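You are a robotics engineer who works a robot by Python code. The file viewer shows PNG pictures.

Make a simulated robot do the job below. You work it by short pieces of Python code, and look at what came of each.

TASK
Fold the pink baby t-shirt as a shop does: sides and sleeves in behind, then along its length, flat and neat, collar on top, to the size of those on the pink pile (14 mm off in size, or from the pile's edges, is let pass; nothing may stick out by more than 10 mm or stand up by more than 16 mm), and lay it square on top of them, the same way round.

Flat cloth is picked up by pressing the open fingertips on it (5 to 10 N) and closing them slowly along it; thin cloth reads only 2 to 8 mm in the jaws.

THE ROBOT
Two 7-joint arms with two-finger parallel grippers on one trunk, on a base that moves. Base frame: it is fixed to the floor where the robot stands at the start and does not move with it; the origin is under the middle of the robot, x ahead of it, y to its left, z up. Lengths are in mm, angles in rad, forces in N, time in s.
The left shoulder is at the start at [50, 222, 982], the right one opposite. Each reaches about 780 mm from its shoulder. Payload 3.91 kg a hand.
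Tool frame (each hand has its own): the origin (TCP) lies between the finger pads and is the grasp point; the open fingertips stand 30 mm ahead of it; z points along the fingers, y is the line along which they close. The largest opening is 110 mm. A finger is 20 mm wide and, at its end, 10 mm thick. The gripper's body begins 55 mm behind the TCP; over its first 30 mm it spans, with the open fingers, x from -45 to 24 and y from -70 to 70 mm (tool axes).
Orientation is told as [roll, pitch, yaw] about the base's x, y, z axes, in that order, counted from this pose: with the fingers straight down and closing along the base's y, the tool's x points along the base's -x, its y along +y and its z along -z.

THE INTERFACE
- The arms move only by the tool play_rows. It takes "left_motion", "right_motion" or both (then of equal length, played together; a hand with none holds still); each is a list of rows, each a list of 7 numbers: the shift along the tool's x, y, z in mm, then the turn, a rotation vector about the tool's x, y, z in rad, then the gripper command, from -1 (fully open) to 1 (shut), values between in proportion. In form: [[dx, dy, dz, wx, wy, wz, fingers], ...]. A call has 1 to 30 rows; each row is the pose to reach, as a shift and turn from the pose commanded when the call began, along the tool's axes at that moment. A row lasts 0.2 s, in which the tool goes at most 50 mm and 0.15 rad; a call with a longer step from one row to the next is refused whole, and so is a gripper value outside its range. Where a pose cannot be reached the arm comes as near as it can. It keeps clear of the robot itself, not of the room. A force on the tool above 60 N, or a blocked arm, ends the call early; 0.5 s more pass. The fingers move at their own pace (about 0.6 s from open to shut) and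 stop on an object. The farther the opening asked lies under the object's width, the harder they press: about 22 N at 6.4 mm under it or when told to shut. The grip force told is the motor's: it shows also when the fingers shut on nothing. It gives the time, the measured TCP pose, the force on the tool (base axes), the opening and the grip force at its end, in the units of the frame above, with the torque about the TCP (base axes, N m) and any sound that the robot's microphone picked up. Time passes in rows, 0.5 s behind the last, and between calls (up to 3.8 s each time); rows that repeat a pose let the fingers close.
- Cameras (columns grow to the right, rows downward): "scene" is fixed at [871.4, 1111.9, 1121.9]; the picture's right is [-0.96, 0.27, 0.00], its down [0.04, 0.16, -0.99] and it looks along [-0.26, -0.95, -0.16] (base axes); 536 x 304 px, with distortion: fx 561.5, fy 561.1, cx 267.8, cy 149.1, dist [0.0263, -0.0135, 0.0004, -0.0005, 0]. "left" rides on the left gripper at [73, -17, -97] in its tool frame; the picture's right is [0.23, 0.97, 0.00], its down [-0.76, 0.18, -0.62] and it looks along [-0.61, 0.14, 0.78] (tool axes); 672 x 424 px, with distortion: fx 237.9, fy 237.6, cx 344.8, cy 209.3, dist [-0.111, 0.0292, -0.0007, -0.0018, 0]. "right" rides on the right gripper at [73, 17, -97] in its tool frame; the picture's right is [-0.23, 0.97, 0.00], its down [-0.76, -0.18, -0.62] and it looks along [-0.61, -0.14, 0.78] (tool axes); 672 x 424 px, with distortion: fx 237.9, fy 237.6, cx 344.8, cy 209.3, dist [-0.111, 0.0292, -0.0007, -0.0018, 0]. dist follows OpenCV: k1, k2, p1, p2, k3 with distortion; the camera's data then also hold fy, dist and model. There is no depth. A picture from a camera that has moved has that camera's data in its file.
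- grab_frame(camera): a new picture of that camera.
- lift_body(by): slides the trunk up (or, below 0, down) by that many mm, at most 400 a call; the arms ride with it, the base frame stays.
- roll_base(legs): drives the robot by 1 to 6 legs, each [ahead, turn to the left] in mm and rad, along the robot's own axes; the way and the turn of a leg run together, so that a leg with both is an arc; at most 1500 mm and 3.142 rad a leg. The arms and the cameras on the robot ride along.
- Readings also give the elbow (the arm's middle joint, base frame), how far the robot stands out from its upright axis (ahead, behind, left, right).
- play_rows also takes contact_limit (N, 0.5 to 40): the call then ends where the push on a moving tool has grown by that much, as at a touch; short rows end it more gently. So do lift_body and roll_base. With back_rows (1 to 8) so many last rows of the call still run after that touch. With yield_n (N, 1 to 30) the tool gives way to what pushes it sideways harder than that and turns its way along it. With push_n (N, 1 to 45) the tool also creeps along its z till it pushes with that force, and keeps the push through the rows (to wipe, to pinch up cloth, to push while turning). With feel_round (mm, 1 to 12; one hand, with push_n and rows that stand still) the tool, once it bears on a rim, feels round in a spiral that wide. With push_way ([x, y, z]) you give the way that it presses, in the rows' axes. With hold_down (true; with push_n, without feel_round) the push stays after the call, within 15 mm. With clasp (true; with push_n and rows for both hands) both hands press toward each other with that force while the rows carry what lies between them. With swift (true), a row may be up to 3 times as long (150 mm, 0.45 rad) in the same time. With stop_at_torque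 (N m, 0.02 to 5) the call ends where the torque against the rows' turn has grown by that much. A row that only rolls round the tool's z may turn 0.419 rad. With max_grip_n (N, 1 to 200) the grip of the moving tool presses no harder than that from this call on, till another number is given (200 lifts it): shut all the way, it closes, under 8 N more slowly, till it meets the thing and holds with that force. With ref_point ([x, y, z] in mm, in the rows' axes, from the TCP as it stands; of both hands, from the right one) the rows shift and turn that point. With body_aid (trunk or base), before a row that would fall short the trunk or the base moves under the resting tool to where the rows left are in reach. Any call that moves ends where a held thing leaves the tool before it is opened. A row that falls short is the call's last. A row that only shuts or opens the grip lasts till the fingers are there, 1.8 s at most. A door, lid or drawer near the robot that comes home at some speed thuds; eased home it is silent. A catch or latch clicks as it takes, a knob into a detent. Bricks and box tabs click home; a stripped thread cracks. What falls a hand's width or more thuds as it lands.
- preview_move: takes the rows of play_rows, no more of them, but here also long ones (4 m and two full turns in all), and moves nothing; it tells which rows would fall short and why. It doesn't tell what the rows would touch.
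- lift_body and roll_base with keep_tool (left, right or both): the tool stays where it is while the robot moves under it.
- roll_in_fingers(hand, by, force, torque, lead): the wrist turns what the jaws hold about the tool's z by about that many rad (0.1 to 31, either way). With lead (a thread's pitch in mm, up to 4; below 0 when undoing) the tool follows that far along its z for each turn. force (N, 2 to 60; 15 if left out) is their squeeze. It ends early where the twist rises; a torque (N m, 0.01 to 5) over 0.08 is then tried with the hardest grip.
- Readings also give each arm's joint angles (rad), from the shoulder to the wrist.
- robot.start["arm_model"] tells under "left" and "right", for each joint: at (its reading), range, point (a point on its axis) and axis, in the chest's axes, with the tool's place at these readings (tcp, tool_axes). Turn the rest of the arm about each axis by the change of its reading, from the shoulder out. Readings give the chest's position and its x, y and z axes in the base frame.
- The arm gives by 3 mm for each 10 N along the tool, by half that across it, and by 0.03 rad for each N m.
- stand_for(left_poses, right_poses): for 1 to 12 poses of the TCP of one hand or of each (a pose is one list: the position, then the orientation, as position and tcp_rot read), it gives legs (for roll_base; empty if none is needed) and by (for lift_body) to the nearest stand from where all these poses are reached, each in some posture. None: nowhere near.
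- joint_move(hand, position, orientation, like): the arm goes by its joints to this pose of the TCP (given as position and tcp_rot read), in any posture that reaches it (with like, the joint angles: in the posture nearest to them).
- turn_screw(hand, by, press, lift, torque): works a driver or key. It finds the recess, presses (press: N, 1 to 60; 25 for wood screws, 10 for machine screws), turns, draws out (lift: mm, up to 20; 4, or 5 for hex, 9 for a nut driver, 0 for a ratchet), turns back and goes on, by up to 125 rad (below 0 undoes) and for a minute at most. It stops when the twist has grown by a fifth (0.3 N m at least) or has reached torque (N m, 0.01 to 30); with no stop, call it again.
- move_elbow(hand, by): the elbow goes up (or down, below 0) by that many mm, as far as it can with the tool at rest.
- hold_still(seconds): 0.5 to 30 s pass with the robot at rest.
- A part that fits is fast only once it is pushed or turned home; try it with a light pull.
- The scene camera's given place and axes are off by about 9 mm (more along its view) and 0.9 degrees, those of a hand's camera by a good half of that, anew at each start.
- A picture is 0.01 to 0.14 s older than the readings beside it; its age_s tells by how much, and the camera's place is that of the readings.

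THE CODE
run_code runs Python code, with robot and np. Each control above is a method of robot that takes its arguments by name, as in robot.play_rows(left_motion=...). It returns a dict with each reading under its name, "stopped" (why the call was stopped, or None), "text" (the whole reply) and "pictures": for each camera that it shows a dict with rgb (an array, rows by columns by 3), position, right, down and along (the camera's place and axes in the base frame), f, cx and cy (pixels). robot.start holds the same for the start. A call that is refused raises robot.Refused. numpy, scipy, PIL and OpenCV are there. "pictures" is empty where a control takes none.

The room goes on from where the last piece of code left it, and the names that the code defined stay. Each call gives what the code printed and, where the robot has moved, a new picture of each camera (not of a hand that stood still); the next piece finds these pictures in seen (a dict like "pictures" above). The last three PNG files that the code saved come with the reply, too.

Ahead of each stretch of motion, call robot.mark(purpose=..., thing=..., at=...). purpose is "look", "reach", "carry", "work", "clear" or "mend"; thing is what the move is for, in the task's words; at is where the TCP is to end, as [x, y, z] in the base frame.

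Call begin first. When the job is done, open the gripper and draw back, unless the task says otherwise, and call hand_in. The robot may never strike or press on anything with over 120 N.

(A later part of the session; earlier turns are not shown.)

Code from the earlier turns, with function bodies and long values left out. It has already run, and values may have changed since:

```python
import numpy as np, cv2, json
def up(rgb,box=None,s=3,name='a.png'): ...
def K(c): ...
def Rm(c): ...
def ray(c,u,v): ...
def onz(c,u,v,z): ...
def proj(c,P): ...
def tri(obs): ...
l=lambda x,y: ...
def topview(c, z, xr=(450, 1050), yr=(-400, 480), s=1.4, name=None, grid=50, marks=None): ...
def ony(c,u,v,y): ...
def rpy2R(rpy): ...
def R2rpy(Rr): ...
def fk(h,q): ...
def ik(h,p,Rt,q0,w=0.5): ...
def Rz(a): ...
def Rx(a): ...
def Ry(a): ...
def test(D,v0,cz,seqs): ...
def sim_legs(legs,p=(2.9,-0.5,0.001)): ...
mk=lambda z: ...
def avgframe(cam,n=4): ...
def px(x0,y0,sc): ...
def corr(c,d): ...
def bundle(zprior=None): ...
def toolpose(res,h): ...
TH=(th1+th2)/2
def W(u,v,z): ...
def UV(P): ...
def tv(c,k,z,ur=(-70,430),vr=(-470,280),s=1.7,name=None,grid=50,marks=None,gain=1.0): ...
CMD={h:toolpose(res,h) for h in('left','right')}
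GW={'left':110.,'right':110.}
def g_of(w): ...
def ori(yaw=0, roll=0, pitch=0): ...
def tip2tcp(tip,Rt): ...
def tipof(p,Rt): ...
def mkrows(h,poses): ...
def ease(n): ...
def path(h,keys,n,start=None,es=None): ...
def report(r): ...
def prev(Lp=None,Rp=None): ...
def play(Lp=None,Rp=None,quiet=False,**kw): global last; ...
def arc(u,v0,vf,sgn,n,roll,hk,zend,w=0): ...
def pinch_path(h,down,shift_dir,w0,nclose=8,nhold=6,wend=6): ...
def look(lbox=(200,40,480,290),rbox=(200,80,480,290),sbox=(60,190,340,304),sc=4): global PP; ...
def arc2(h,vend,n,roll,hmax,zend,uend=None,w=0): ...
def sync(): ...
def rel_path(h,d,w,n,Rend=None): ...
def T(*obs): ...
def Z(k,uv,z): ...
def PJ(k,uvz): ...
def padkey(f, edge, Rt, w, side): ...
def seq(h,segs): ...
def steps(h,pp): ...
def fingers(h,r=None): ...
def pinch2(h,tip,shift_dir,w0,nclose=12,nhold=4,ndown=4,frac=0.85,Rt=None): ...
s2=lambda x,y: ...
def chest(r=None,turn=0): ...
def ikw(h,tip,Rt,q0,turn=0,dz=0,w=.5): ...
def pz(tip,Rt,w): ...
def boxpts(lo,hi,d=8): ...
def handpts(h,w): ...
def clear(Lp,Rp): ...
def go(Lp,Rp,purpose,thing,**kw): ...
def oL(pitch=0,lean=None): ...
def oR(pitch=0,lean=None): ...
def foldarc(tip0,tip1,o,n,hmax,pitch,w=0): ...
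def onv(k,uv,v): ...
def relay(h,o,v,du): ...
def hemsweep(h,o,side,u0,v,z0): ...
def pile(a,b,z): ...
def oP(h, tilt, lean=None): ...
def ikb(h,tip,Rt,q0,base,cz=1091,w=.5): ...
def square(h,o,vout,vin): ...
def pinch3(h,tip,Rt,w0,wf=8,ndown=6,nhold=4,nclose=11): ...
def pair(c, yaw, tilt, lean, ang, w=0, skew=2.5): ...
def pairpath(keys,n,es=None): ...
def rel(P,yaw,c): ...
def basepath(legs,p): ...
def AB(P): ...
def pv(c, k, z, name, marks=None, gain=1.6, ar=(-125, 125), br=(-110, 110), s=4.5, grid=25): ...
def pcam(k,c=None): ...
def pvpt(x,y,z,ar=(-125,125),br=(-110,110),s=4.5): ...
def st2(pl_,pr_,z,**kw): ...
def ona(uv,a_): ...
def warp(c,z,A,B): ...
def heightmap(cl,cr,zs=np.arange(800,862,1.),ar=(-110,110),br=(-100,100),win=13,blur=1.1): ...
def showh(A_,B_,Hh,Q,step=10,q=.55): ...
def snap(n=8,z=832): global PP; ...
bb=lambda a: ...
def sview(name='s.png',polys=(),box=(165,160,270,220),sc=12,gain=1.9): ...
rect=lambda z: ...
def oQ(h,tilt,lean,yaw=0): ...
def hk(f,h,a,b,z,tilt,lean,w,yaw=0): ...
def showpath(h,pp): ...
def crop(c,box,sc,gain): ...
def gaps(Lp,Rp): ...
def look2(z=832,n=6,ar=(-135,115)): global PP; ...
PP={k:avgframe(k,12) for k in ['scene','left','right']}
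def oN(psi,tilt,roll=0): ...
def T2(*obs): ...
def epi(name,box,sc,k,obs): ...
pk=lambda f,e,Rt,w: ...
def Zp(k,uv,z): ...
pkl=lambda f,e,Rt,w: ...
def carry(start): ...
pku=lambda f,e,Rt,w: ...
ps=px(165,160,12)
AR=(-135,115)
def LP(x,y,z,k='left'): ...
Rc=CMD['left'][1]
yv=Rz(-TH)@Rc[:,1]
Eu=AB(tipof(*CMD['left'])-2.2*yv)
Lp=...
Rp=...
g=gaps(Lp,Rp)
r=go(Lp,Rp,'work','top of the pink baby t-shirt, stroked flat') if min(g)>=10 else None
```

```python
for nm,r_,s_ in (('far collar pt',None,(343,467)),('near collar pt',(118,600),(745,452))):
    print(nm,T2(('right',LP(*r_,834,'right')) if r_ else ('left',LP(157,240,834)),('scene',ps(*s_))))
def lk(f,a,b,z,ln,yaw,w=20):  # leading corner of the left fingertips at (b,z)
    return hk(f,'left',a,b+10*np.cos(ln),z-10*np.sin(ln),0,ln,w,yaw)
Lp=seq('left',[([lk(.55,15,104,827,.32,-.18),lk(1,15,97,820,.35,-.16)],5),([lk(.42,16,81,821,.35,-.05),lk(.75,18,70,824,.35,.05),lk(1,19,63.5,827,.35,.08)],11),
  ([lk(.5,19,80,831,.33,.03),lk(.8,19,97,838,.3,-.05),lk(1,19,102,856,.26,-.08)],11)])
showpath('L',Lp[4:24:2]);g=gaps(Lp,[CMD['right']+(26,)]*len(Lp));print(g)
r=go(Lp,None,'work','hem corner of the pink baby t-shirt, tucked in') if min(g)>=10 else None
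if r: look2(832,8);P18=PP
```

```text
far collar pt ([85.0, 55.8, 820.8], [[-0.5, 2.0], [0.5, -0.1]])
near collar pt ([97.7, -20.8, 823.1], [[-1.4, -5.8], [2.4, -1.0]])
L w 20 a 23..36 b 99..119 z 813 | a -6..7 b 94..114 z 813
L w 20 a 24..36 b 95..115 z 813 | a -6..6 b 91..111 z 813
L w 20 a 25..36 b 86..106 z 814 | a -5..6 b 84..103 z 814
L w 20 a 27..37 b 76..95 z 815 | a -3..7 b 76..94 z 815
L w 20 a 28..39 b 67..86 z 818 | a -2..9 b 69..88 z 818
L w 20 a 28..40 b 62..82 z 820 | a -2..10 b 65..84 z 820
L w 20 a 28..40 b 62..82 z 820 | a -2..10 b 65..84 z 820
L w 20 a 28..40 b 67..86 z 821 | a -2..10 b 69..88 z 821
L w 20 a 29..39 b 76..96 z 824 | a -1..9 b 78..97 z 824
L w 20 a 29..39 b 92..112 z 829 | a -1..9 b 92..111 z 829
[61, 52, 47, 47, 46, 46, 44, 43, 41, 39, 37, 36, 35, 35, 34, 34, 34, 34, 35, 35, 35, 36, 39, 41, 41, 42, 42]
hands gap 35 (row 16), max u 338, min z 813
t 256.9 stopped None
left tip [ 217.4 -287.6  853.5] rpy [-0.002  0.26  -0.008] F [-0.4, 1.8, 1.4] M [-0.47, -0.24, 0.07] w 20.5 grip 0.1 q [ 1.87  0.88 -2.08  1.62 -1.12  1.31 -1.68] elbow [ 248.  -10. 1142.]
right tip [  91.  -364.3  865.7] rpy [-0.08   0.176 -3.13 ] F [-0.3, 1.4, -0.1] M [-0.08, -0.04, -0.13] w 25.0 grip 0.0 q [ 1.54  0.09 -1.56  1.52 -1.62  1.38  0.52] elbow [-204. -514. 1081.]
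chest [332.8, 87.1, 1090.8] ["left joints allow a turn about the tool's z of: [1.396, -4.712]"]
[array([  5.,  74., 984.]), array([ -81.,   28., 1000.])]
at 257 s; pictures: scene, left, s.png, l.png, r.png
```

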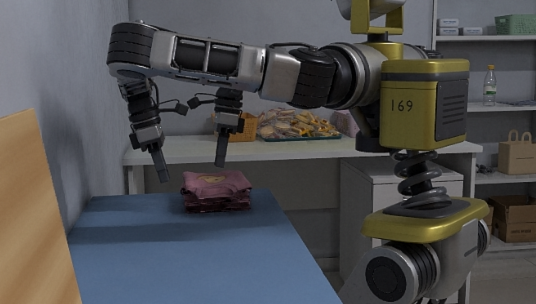

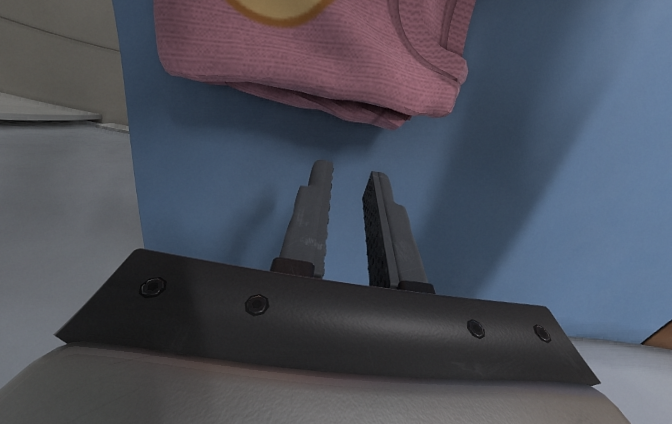

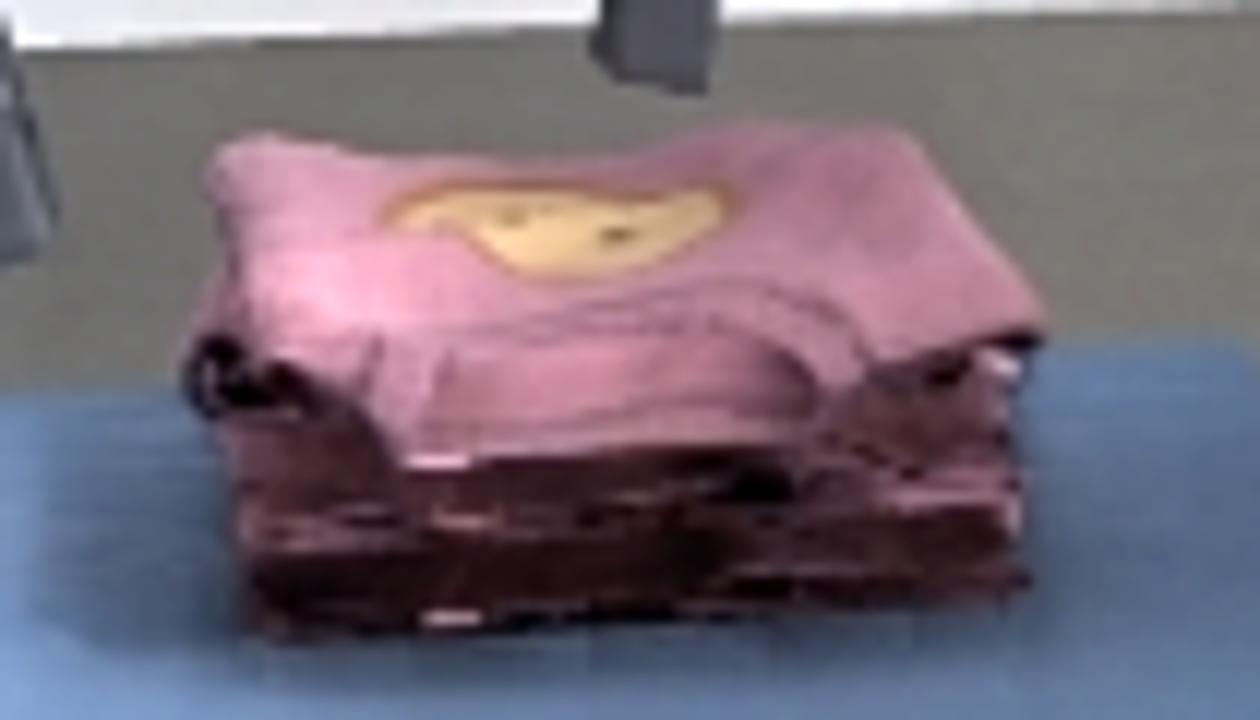

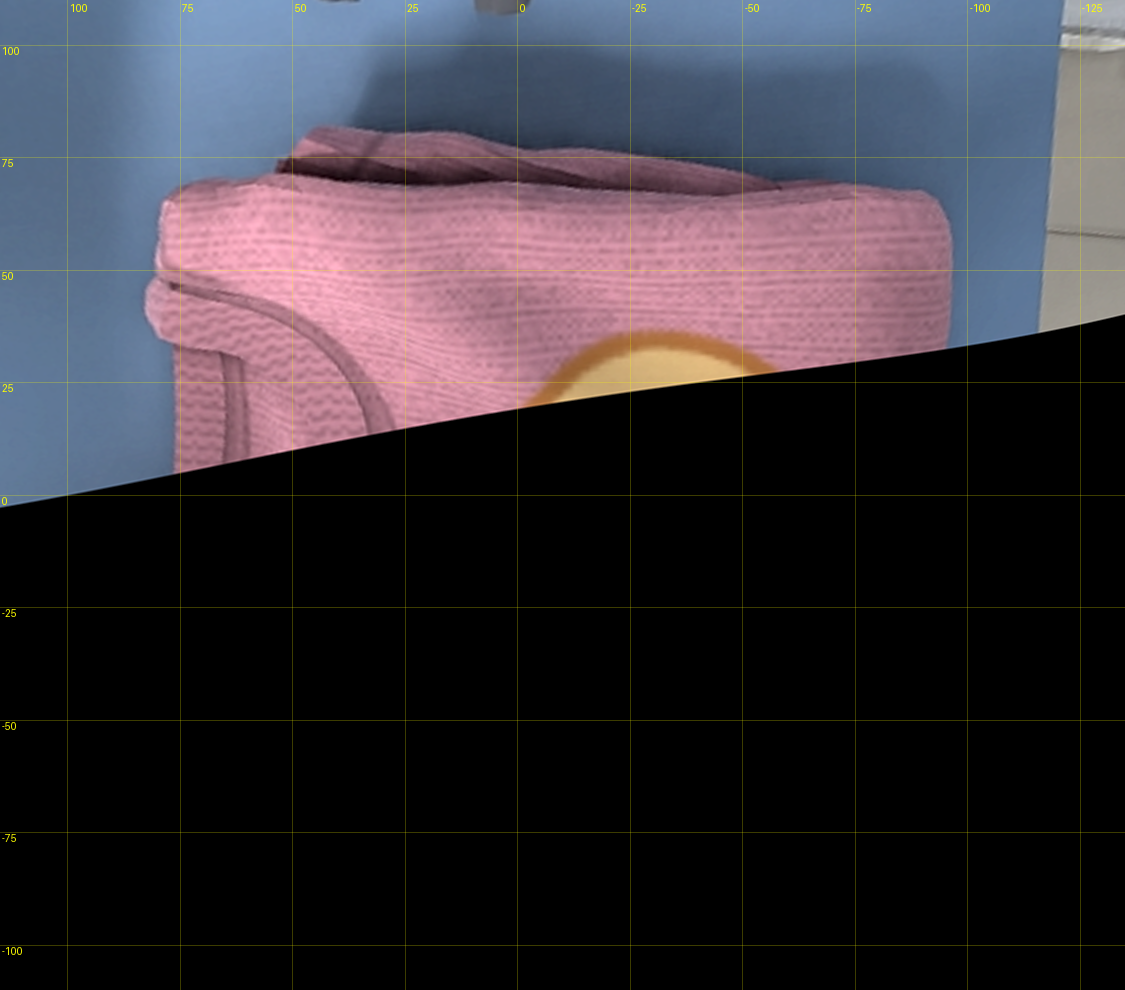

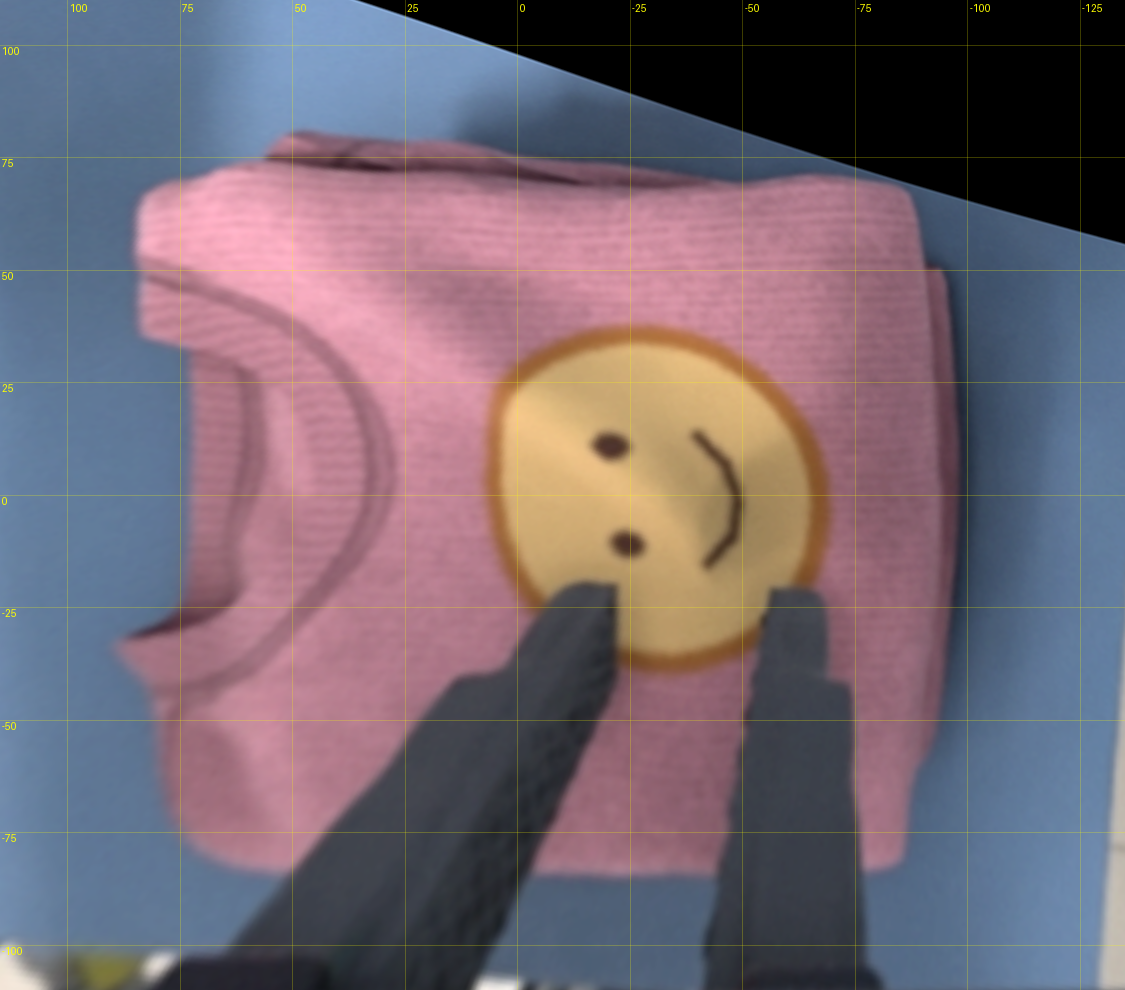

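```python
Lp=seq('left',[([hk(.3,'left',14,100,866,0,.28,24,-.04),hk(.7,'left',-6,58,862,0,.34,30),hk(1,'left',-12,51,835.5,0,.34,30)],11),([hk(1,'left',-29,52,835.5,0,.34,30)],8),([hk(.6,'left',-29,53,858,0,.34,30),hk(1,'left',-18,53,876,0,.34,30)],6)])
Rp=seq('right',[([hk(.6,'right',-20,-58,862,0,.34,30),hk(1,'right',-12,-59,835,0,.34,30)],11),([hk(1,'right',-29,-58,835,0,.34,30)],8),([hk(.6,'right',-29,-59,858,0,.34,30),hk(1,'right',-18,-59,876,0,.34,30)],6)])
g=gaps(Lp,Rp);print(g)
r=go(Lp,Rp,'work','top of the pink baby t-shirt, smoothed toward the fold') if min(g)>=10 else None
if r:
    look2(834,8);P19=PP
    A_,B_,Hh,Q=heightmap(pcam('left'),pcam('right'));showh(A_,B_,Hh,Q)
```

```text
[40, 35, 31, 31, 33, 29, 23, 20, 17, 16, 16, 16, 16, 16, 16, 16, 16, 16, 16, 17, 17, 18, 18, 18, 18]
hands gap 17 (row 18), max u 319, min z 832
t 262.4 stopped None
left tip [ 161.9 -328.9  875.6] rpy [0.002 0.335 0.076] F [-1.3, 1.3, -0.6] M [-0.27, -0.36, 0.04] w 30.6 grip 0.1 q [ 1.89  0.76 -2.05  1.63 -1.    1.27 -1.5 ] elbow [ 242.  -44. 1154.]
right tip [  49.7 -337.5  876.1] rpy [-0.002  0.342 -3.067] F [0.1, 1.8, 0.0] M [-0.22, 0.01, -0.2] w 29.0 grip 0.0 q [ 1.56  0.23 -1.59  1.92 -1.82  1.3   0.76] elbow [-238. -537. 1088.]
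chest [332.8, 87.0, 1090.7] ["left joints allow a turn about the tool's z of: [1.571, -4.712]", "right joints allow a turn about the tool's z of: [2.618, -3.665]"]
[array([ -36.,   27., 1009.]), array([ -38.,  -33., 1019.])]
  b\a  110  100   90   80   70   60   50   40   30   20   10    0  -10  -20  -30  -40  -50  -60  -70  -80  -90 -100
  100    4    3    7    .    .    .    .    .    .    .    .    .    .    .    .    .    .    .    .    .    .    .
   90    4   11   18    .    .    .    .    .    .    .    .    .    .    .    .    .    .    .    .    .    .    .
   80    6   16   23   32    .    .    .    .    .    .    .    .    .    .    .    .    .    .    .    .    .    .
   70    7    5   19   34   46   43   42    .    .    .    .    .    .    .    .    .    .    .    .    .    .    .
   60   13   19   32   34   48   43   43    .    .    .    .    .    .    .    .    .    .    .    .    .    .    .
   50    9   21   34   36   42   42   41   37    .    .    .    .   37    .    .    .    .    .    .    .    .    .
   40   11   21   35   35   39   42   38   35   32   36   38   38   38   40   39   38   37   35    .    .    .    .
   30    0    5    0    9   42   12   35   34   30   30   37   39   42   43   41   39   37   36   36   34   49   42
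   20   58    5    0    0    0   11   23   33   24   27   35   37   46   45   41   39   36   35   35   33   61   54
   10    .    0    1   18    6    7   26   23   23   19   34   36   50   47   40   40   33   31   28   25   61   52
    0   41    .    2   19   36   25   41   50   35   45   48    1   11   32   37   36   34   35   56   48   60   50
  -10    .    .    4   21   37   50   42   36   37   44   43   13   26   30   34   34   38   39   45   46   59   50
  -20   61    .    8   23   34   36   38   39   41   42   38   37   31   34   35   35   38   39   41   42   53   47
  -30   60    .    .   35   37   38   39   41   43   41    .   39   40   36   38   41   42   42   41   42   48   42
  -40   57    .    .   34   36   38   40   41   41   40    .    .    .   42   41   42   43   42    .    .    .    .
  -50    .    .    .   32   37   38   39   40    .    .    .    .    .    .    .    .    .    .    .    .    .    .
  -60    .    .   12   24    .   36   36    .    .    .    .    .    .    .    .    .    .    .    .    .    .    .
  -70    .    .    7   21   27   33    .    .    .    .    .    .    .    .    .    .    .    .    .    .    .    .
  -80   35    .    4   18   28   30    .    .    .    .    .    .    .    .    .    .    .    .    .    .    .    .
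  -90   37    .    .   13    .    .    .    .    .    .    .    .    .    .    .    .    .    .    .    .    .    .
at 262 s; pictures: scene, right, left, s.png, l.png, r.png
```

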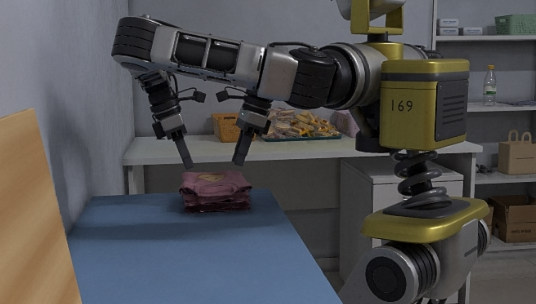

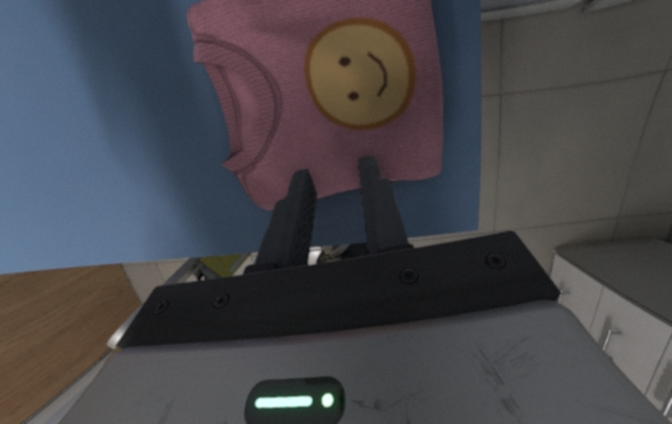

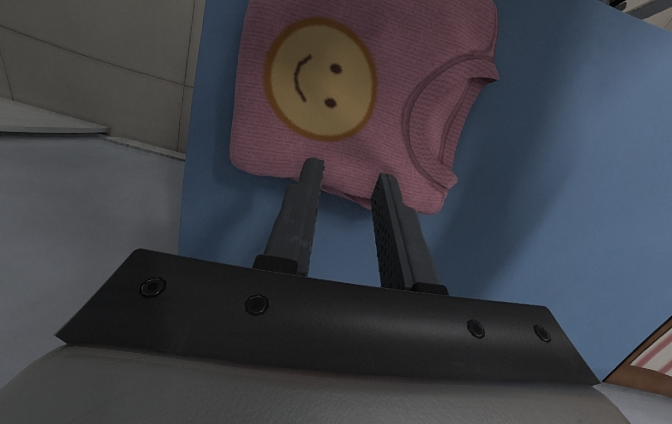

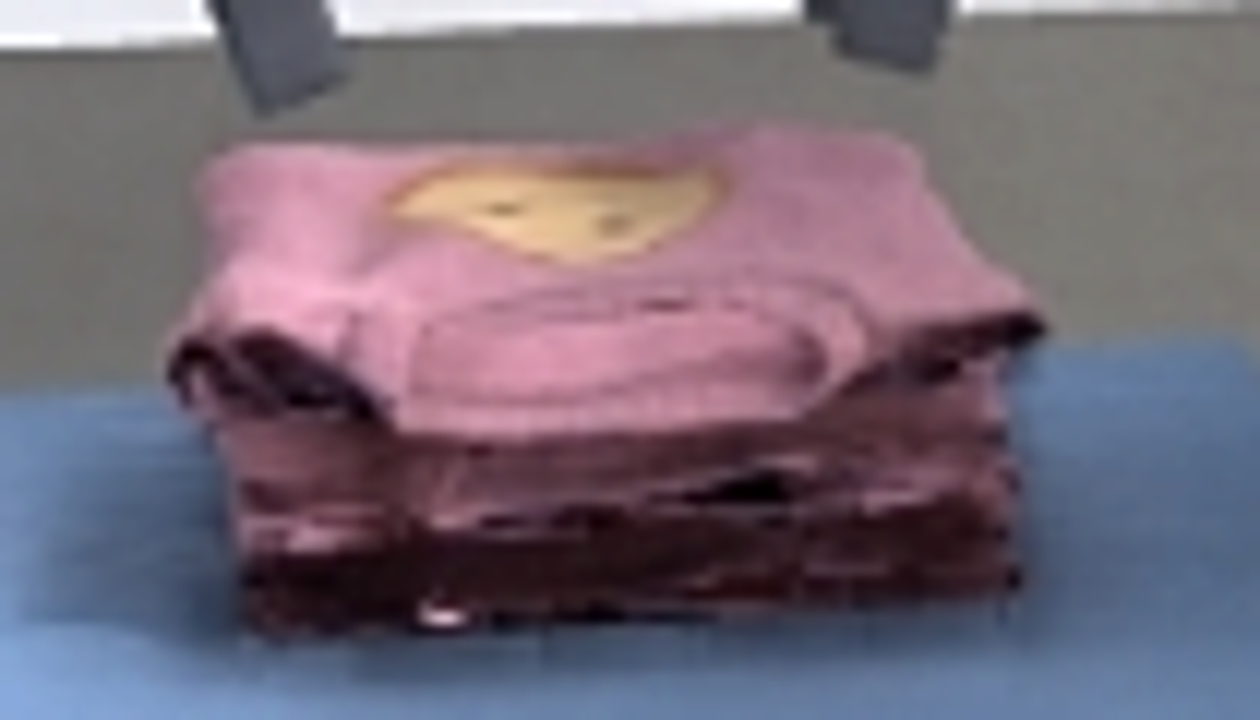

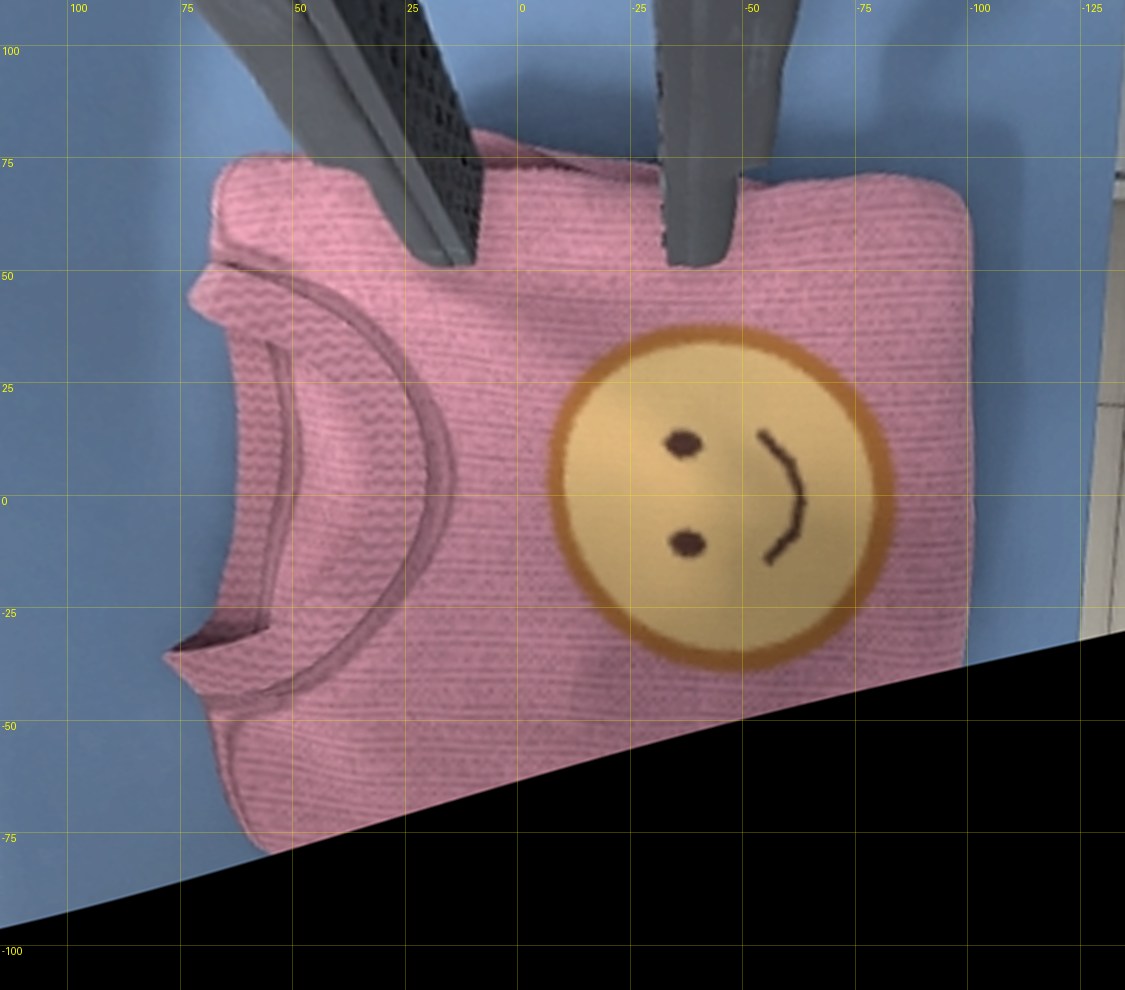

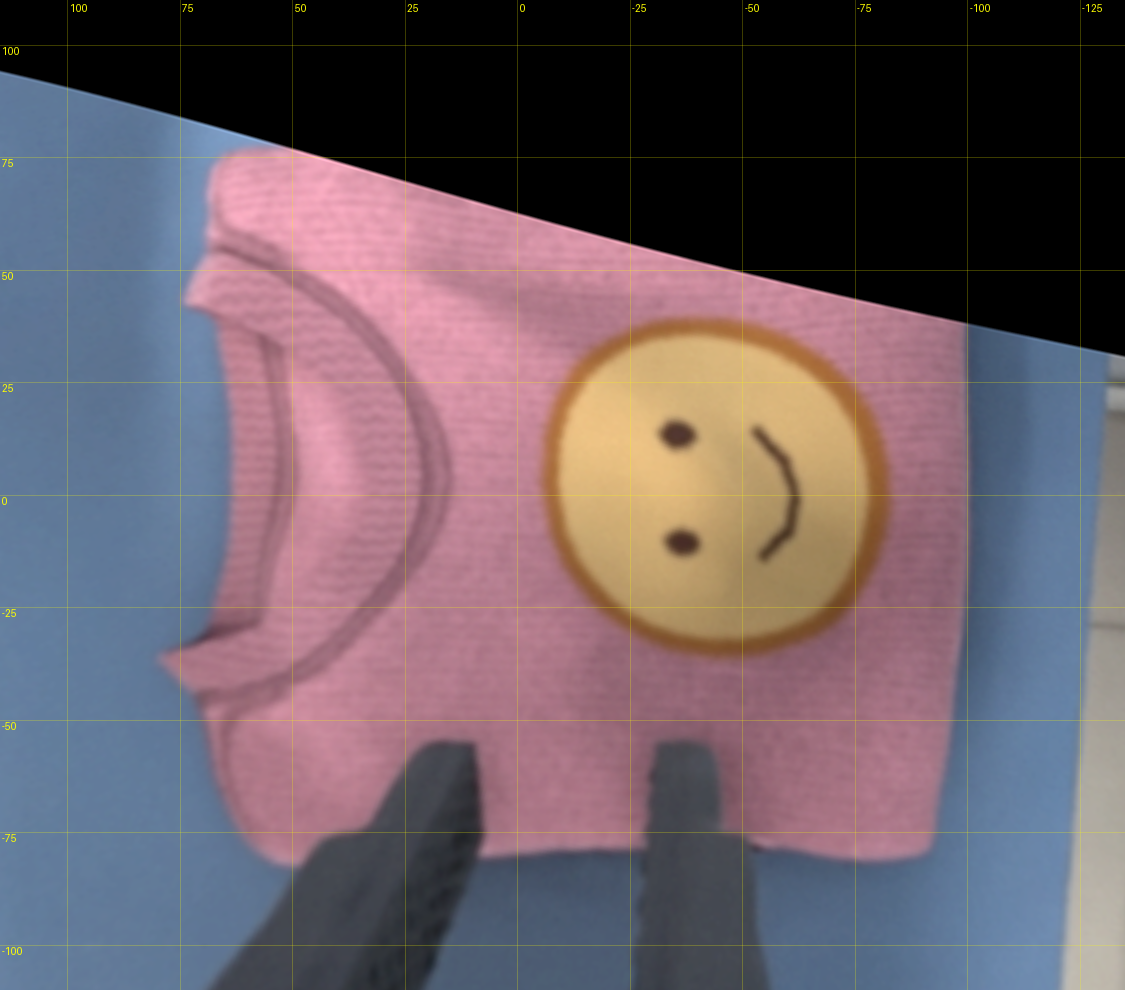

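```python
print('hem corner',ona(ps(168,375),32),'pile far',ona(ps(228,490),60),'pile near',ona(ps(1020,520),65),'near shoulder',ona(ps(1047,325),53))
for nm,pl_,pr_ in (('near collar pt',(163,656),(158,657)),('far collar pt',(189,298),(184,300)),('far corner',(225,165),(222,157)),('eye far',(683,443),(677,434)),('eye near',(688,543),(682,542)),('neck low',(456,478),(453,472))):
    print(nm,*[np.round(x,1).tolist() for x in st2(pl_,pr_,834,ar=AR)])
Lp=seq('left',[([hk(.55,'left',-4,94,872,0,.28,24,-.05),hk(1,'left',8,112,850,0,.26,20,-.1)],8)])
Rp=seq('right',[([hk(.55,'right',6,-92,872,0,.22,38),hk(1,'right',20,-110,850,0,.12,44)],8)])
r=go(Lp,Rp,'reach','sides of the pink baby t-shirt')
if r:
    PP={k:avgframe(k,8) for k in ['scene','left','right']};P20=PP
    print([pcam(k)['position'][[1,0,2]].round() for k in('left','right')])
    sview(gain=2.2);pv(PP['left'],'left',828,'l.png',ar=AR,br=(0,120),gain=1.9);pv(PP['right'],'right',832,'r.png',ar=AR,br=(-120,0),gain=2.2)
```

```text
hem corner [ 32.   84.9 827.6] pile far [ 60.   76.4 811.5] pile near [ 65.  -72.6 795.8] near shoulder [ 53.  -81.  830.7]
near collar pt [79.6, -36.0, 833.5] [[0.7, 0.1], [0.6, -0.1]]
far collar pt [74.7, 44.0, 832.1] [[0.6, 0.2], [0.7, -0.1]]
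far corner [62.4, 72.0, 839.1] [[0.4, 0.1], [0.5, 0.0]]
eye far [-36.1, 12.0, 840.1] [[0.9, 0.2], [0.9, -0.3]]
eye near [-37.2, -10.5, 834.9] [[1.0, 0.2], [0.9, -0.3]]
neck low [12.9, 4.3, 837.9] [[0.4, 0.1], [0.4, -0.1]]
hands gap 23 (row 1), max u 321, min z 847
t 264.3 stopped None
left tip [ 218.  -298.4  850.1] rpy [ 0.     0.262 -0.02 ] F [-1.3, 1.7, -1.0] M [-0.33, -0.31, 0.24] w 21.4 grip 0.3 q [ 1.85  0.84 -2.08  1.57 -1.1   1.31 -1.7 ] elbow [ 247.  -24. 1141.]
right tip [  -4.2 -303.2  849.6] rpy [ 0.002  0.12  -3.066] F [0.4, -0.7, 0.1] M [0.23, 0.06, 0.03] w 43.8 grip 0.0 q [ 1.56  0.15 -1.64  1.96 -1.7   1.44  0.87] elbow [-218. -524. 1085.]
chest [332.7, 87.1, 1090.8] ["left joints allow a turn about the tool's z of: [1.222, -4.887]", "right joints allow a turn about the tool's z of: [2.094, -3.84]"]
[array([ -6.,  74., 981.]), array([ -0., -54., 983.])]
at 264 s; pictures: scene, right, left, s.png, l.png, r.png
```

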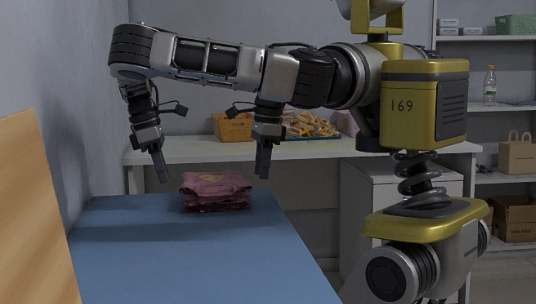

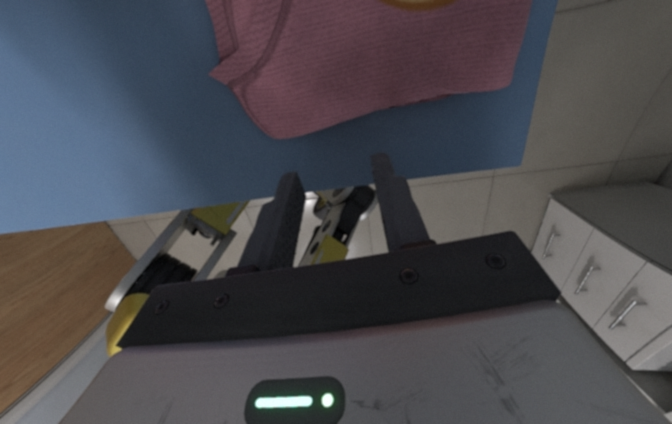

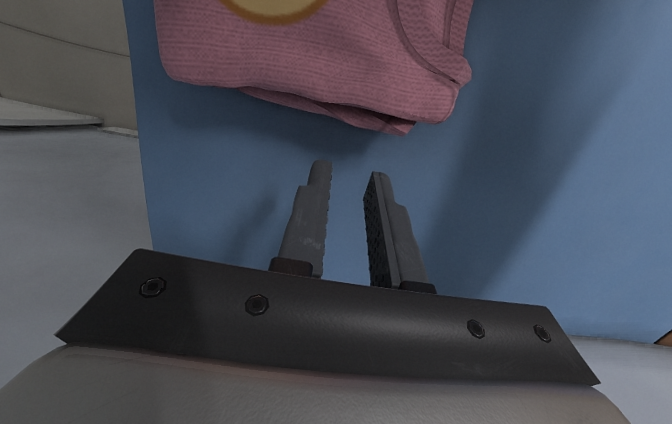

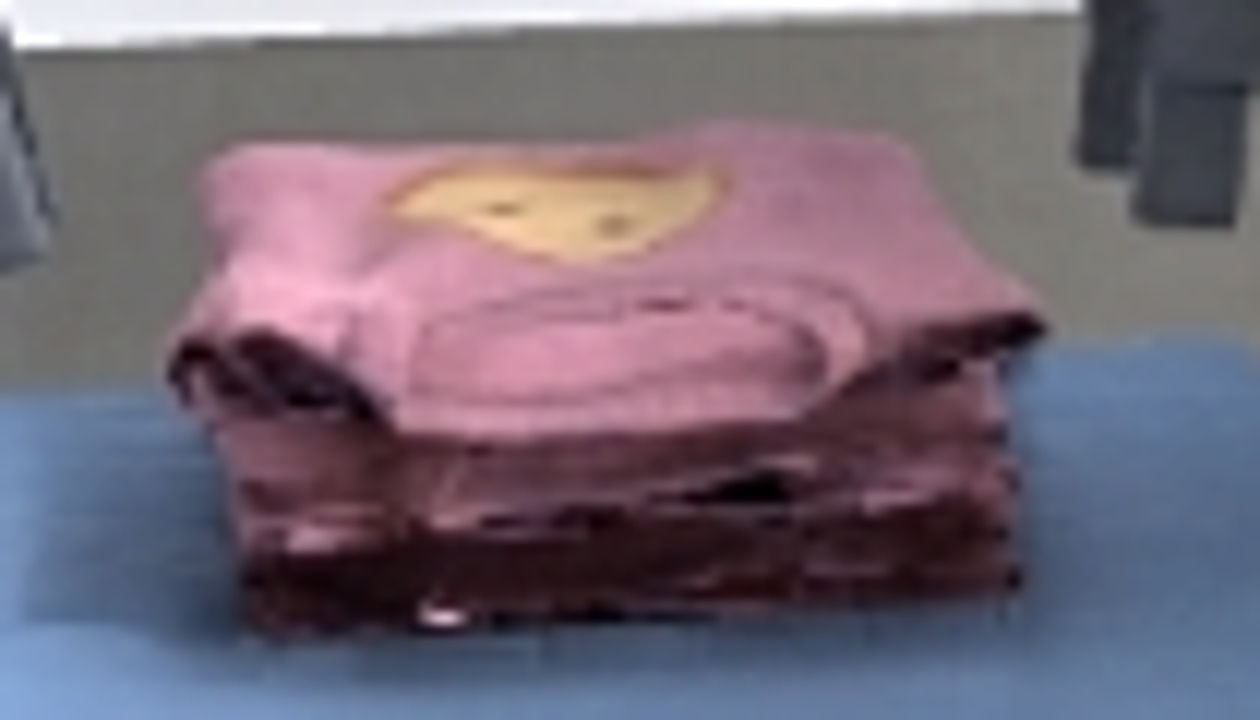

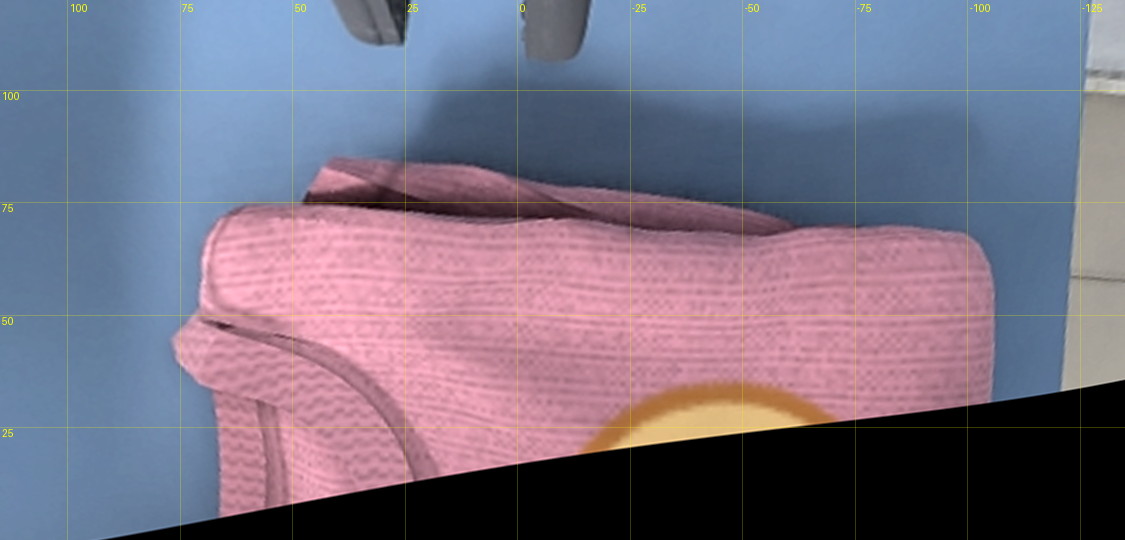

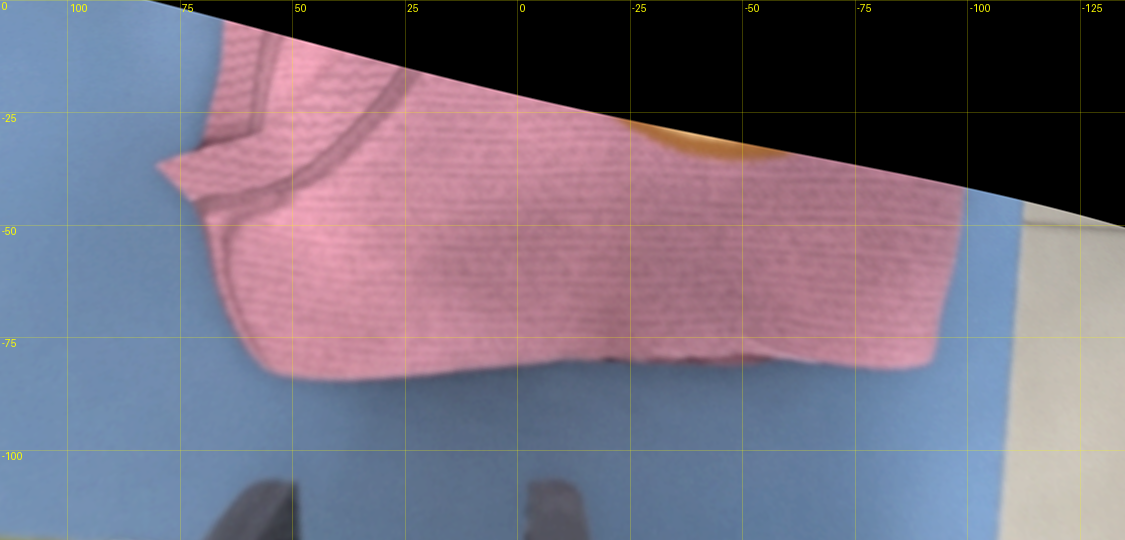

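```python
def rk(f,a,b,z,ln,yaw,w): return hk(f,'right',a,b-10*np.cos(ln),z-10*np.sin(ln),0,ln,w,yaw)
Lp=seq('left',[([lk(.55,17,100,831,.28,-.1,24),lk(1,18,92,824,.28,-.1,26)],5),([lk(.45,19,79,824.5,.28,-.02,26),lk(1,20,63.5,827.5,.28,.05,26)],10),
  ([lk(.65,20,80,830,.28,0,26),lk(1,19,95,833,.28,-.05,26)],6),([lk(1,15,100,856,.26,-.08,26)],6)])
Rp=seq('right',[([rk(.55,20,-98,833,.12,0,42),rk(1,20,-91,827.5,.12,0,42)],5),([rk(.45,20,-81,826.5,.12,0,42),rk(1,20,-69,823,.12,-.02,42)],10),
  ([rk(1,20,-66,822,.12,-.03,42)],5),([rk(.5,20,-84,822,.12,0,42),rk(.72,20,-96,829,.12,0,42),rk(1,20,-100,851,.12,0,42)],7)])
g=gaps(Lp,Rp);print(g);showpath('L',[Lp[4],Lp[9],Lp[14]]);showpath('R',[Rp[4],Rp[14],Rp[19]]+Rp[21:])
r=go(Lp,Rp,'work','sides of the pink baby t-shirt, squared up') if min(g)>=10 else None
def look3():
    global PP
    PP={k:avgframe(k,8) for k in ['scene','left','right']}
    print([pcam(k)['position'][[1,0,2]].round() for k in('left','right')])
    sview(gain=2.2);pv(PP['left'],'left',828,'l.png',ar=AR,br=(0,120),gain=1.9);pv(PP['right'],'right',832,'r.png',ar=AR,br=(-120,0),gain=2.2)
if r: look3();P21=PP
```

```text
[79, 78, 75, 66, 62, 60, 57, 52, 46, 40, 33, 27, 23, 20, 19, 20, 23, 29, 36, 44, 48, 53, 61, 72, 78, 78, 77]
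L w 26 a 30..42 b 93..114 z 818 | a -6..6 b 90..110 z 818
L w 26 a 32..42 b 78..97 z 819 | a -4..6 b 77..97 z 819
L w 26 a 32..44 b 62..82 z 822 | a -4..8 b 64..84 z 822
R w 42 a -11..-1 b -111..-91 z 825 | a 41..51 b -111..-91 z 825
R w 42 a -11..-1 b -90..-69 z 821 | a 41..51 b -88..-68 z 821
R w 42 a -11..-1 b -87..-67 z 820 | a 41..51 b -85..-65 z 820
R w 42 a -11..-1 b -92..-72 z 820 | a 41..51 b -91..-71 z 820
R w 42 a -11..-1 b -99..-80 z 820 | a 41..51 b -99..-79 z 820
R w 42 a -11..-1 b -110..-90 z 822 | a 41..51 b -110..-90 z 822
R w 42 a -11..-1 b -118..-98 z 831 | a 41..51 b -118..-98 z 831
R w 42 a -11..-1 b -120..-100 z 843 | a 41..51 b -120..-100 z 843
R w 42 a -11..-1 b -120..-100 z 849 | a 41..51 b -120..-100 z 849
hands gap 19 (row 15), max u 322, min z 818
t 270.2 stopped None
left tip [ 215.6 -291.9  853.4] rpy [-0.002  0.26  -0.006] F [-1.0, 1.7, -1.2] M [-0.33, -0.16, 0.06] w 24.5 grip 0.1 q [ 1.87  0.86 -2.08  1.61 -1.11  1.31 -1.67] elbow [ 248.  -14. 1142.]
right tip [  -4.  -303.4  849.6] rpy [ 0.005  0.122 -3.067] F [0.1, -0.3, 1.0] M [0.05, 0.11, -0.11] w 41.0 grip 0.0 q [ 1.57  0.15 -1.65  1.96 -1.7   1.42  0.87] elbow [-217. -524. 1089.]
chest [332.8, 87.0, 1091.1] ["left joints allow a turn about the tool's z of: [1.396, -4.712]", "right joints allow a turn about the tool's z of: [2.094, -3.84]"]
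[array([  1.,  72., 985.]), array([  0., -54., 983.])]
at 270 s; pictures: scene, right, left, s.png, l.png, r.png
```

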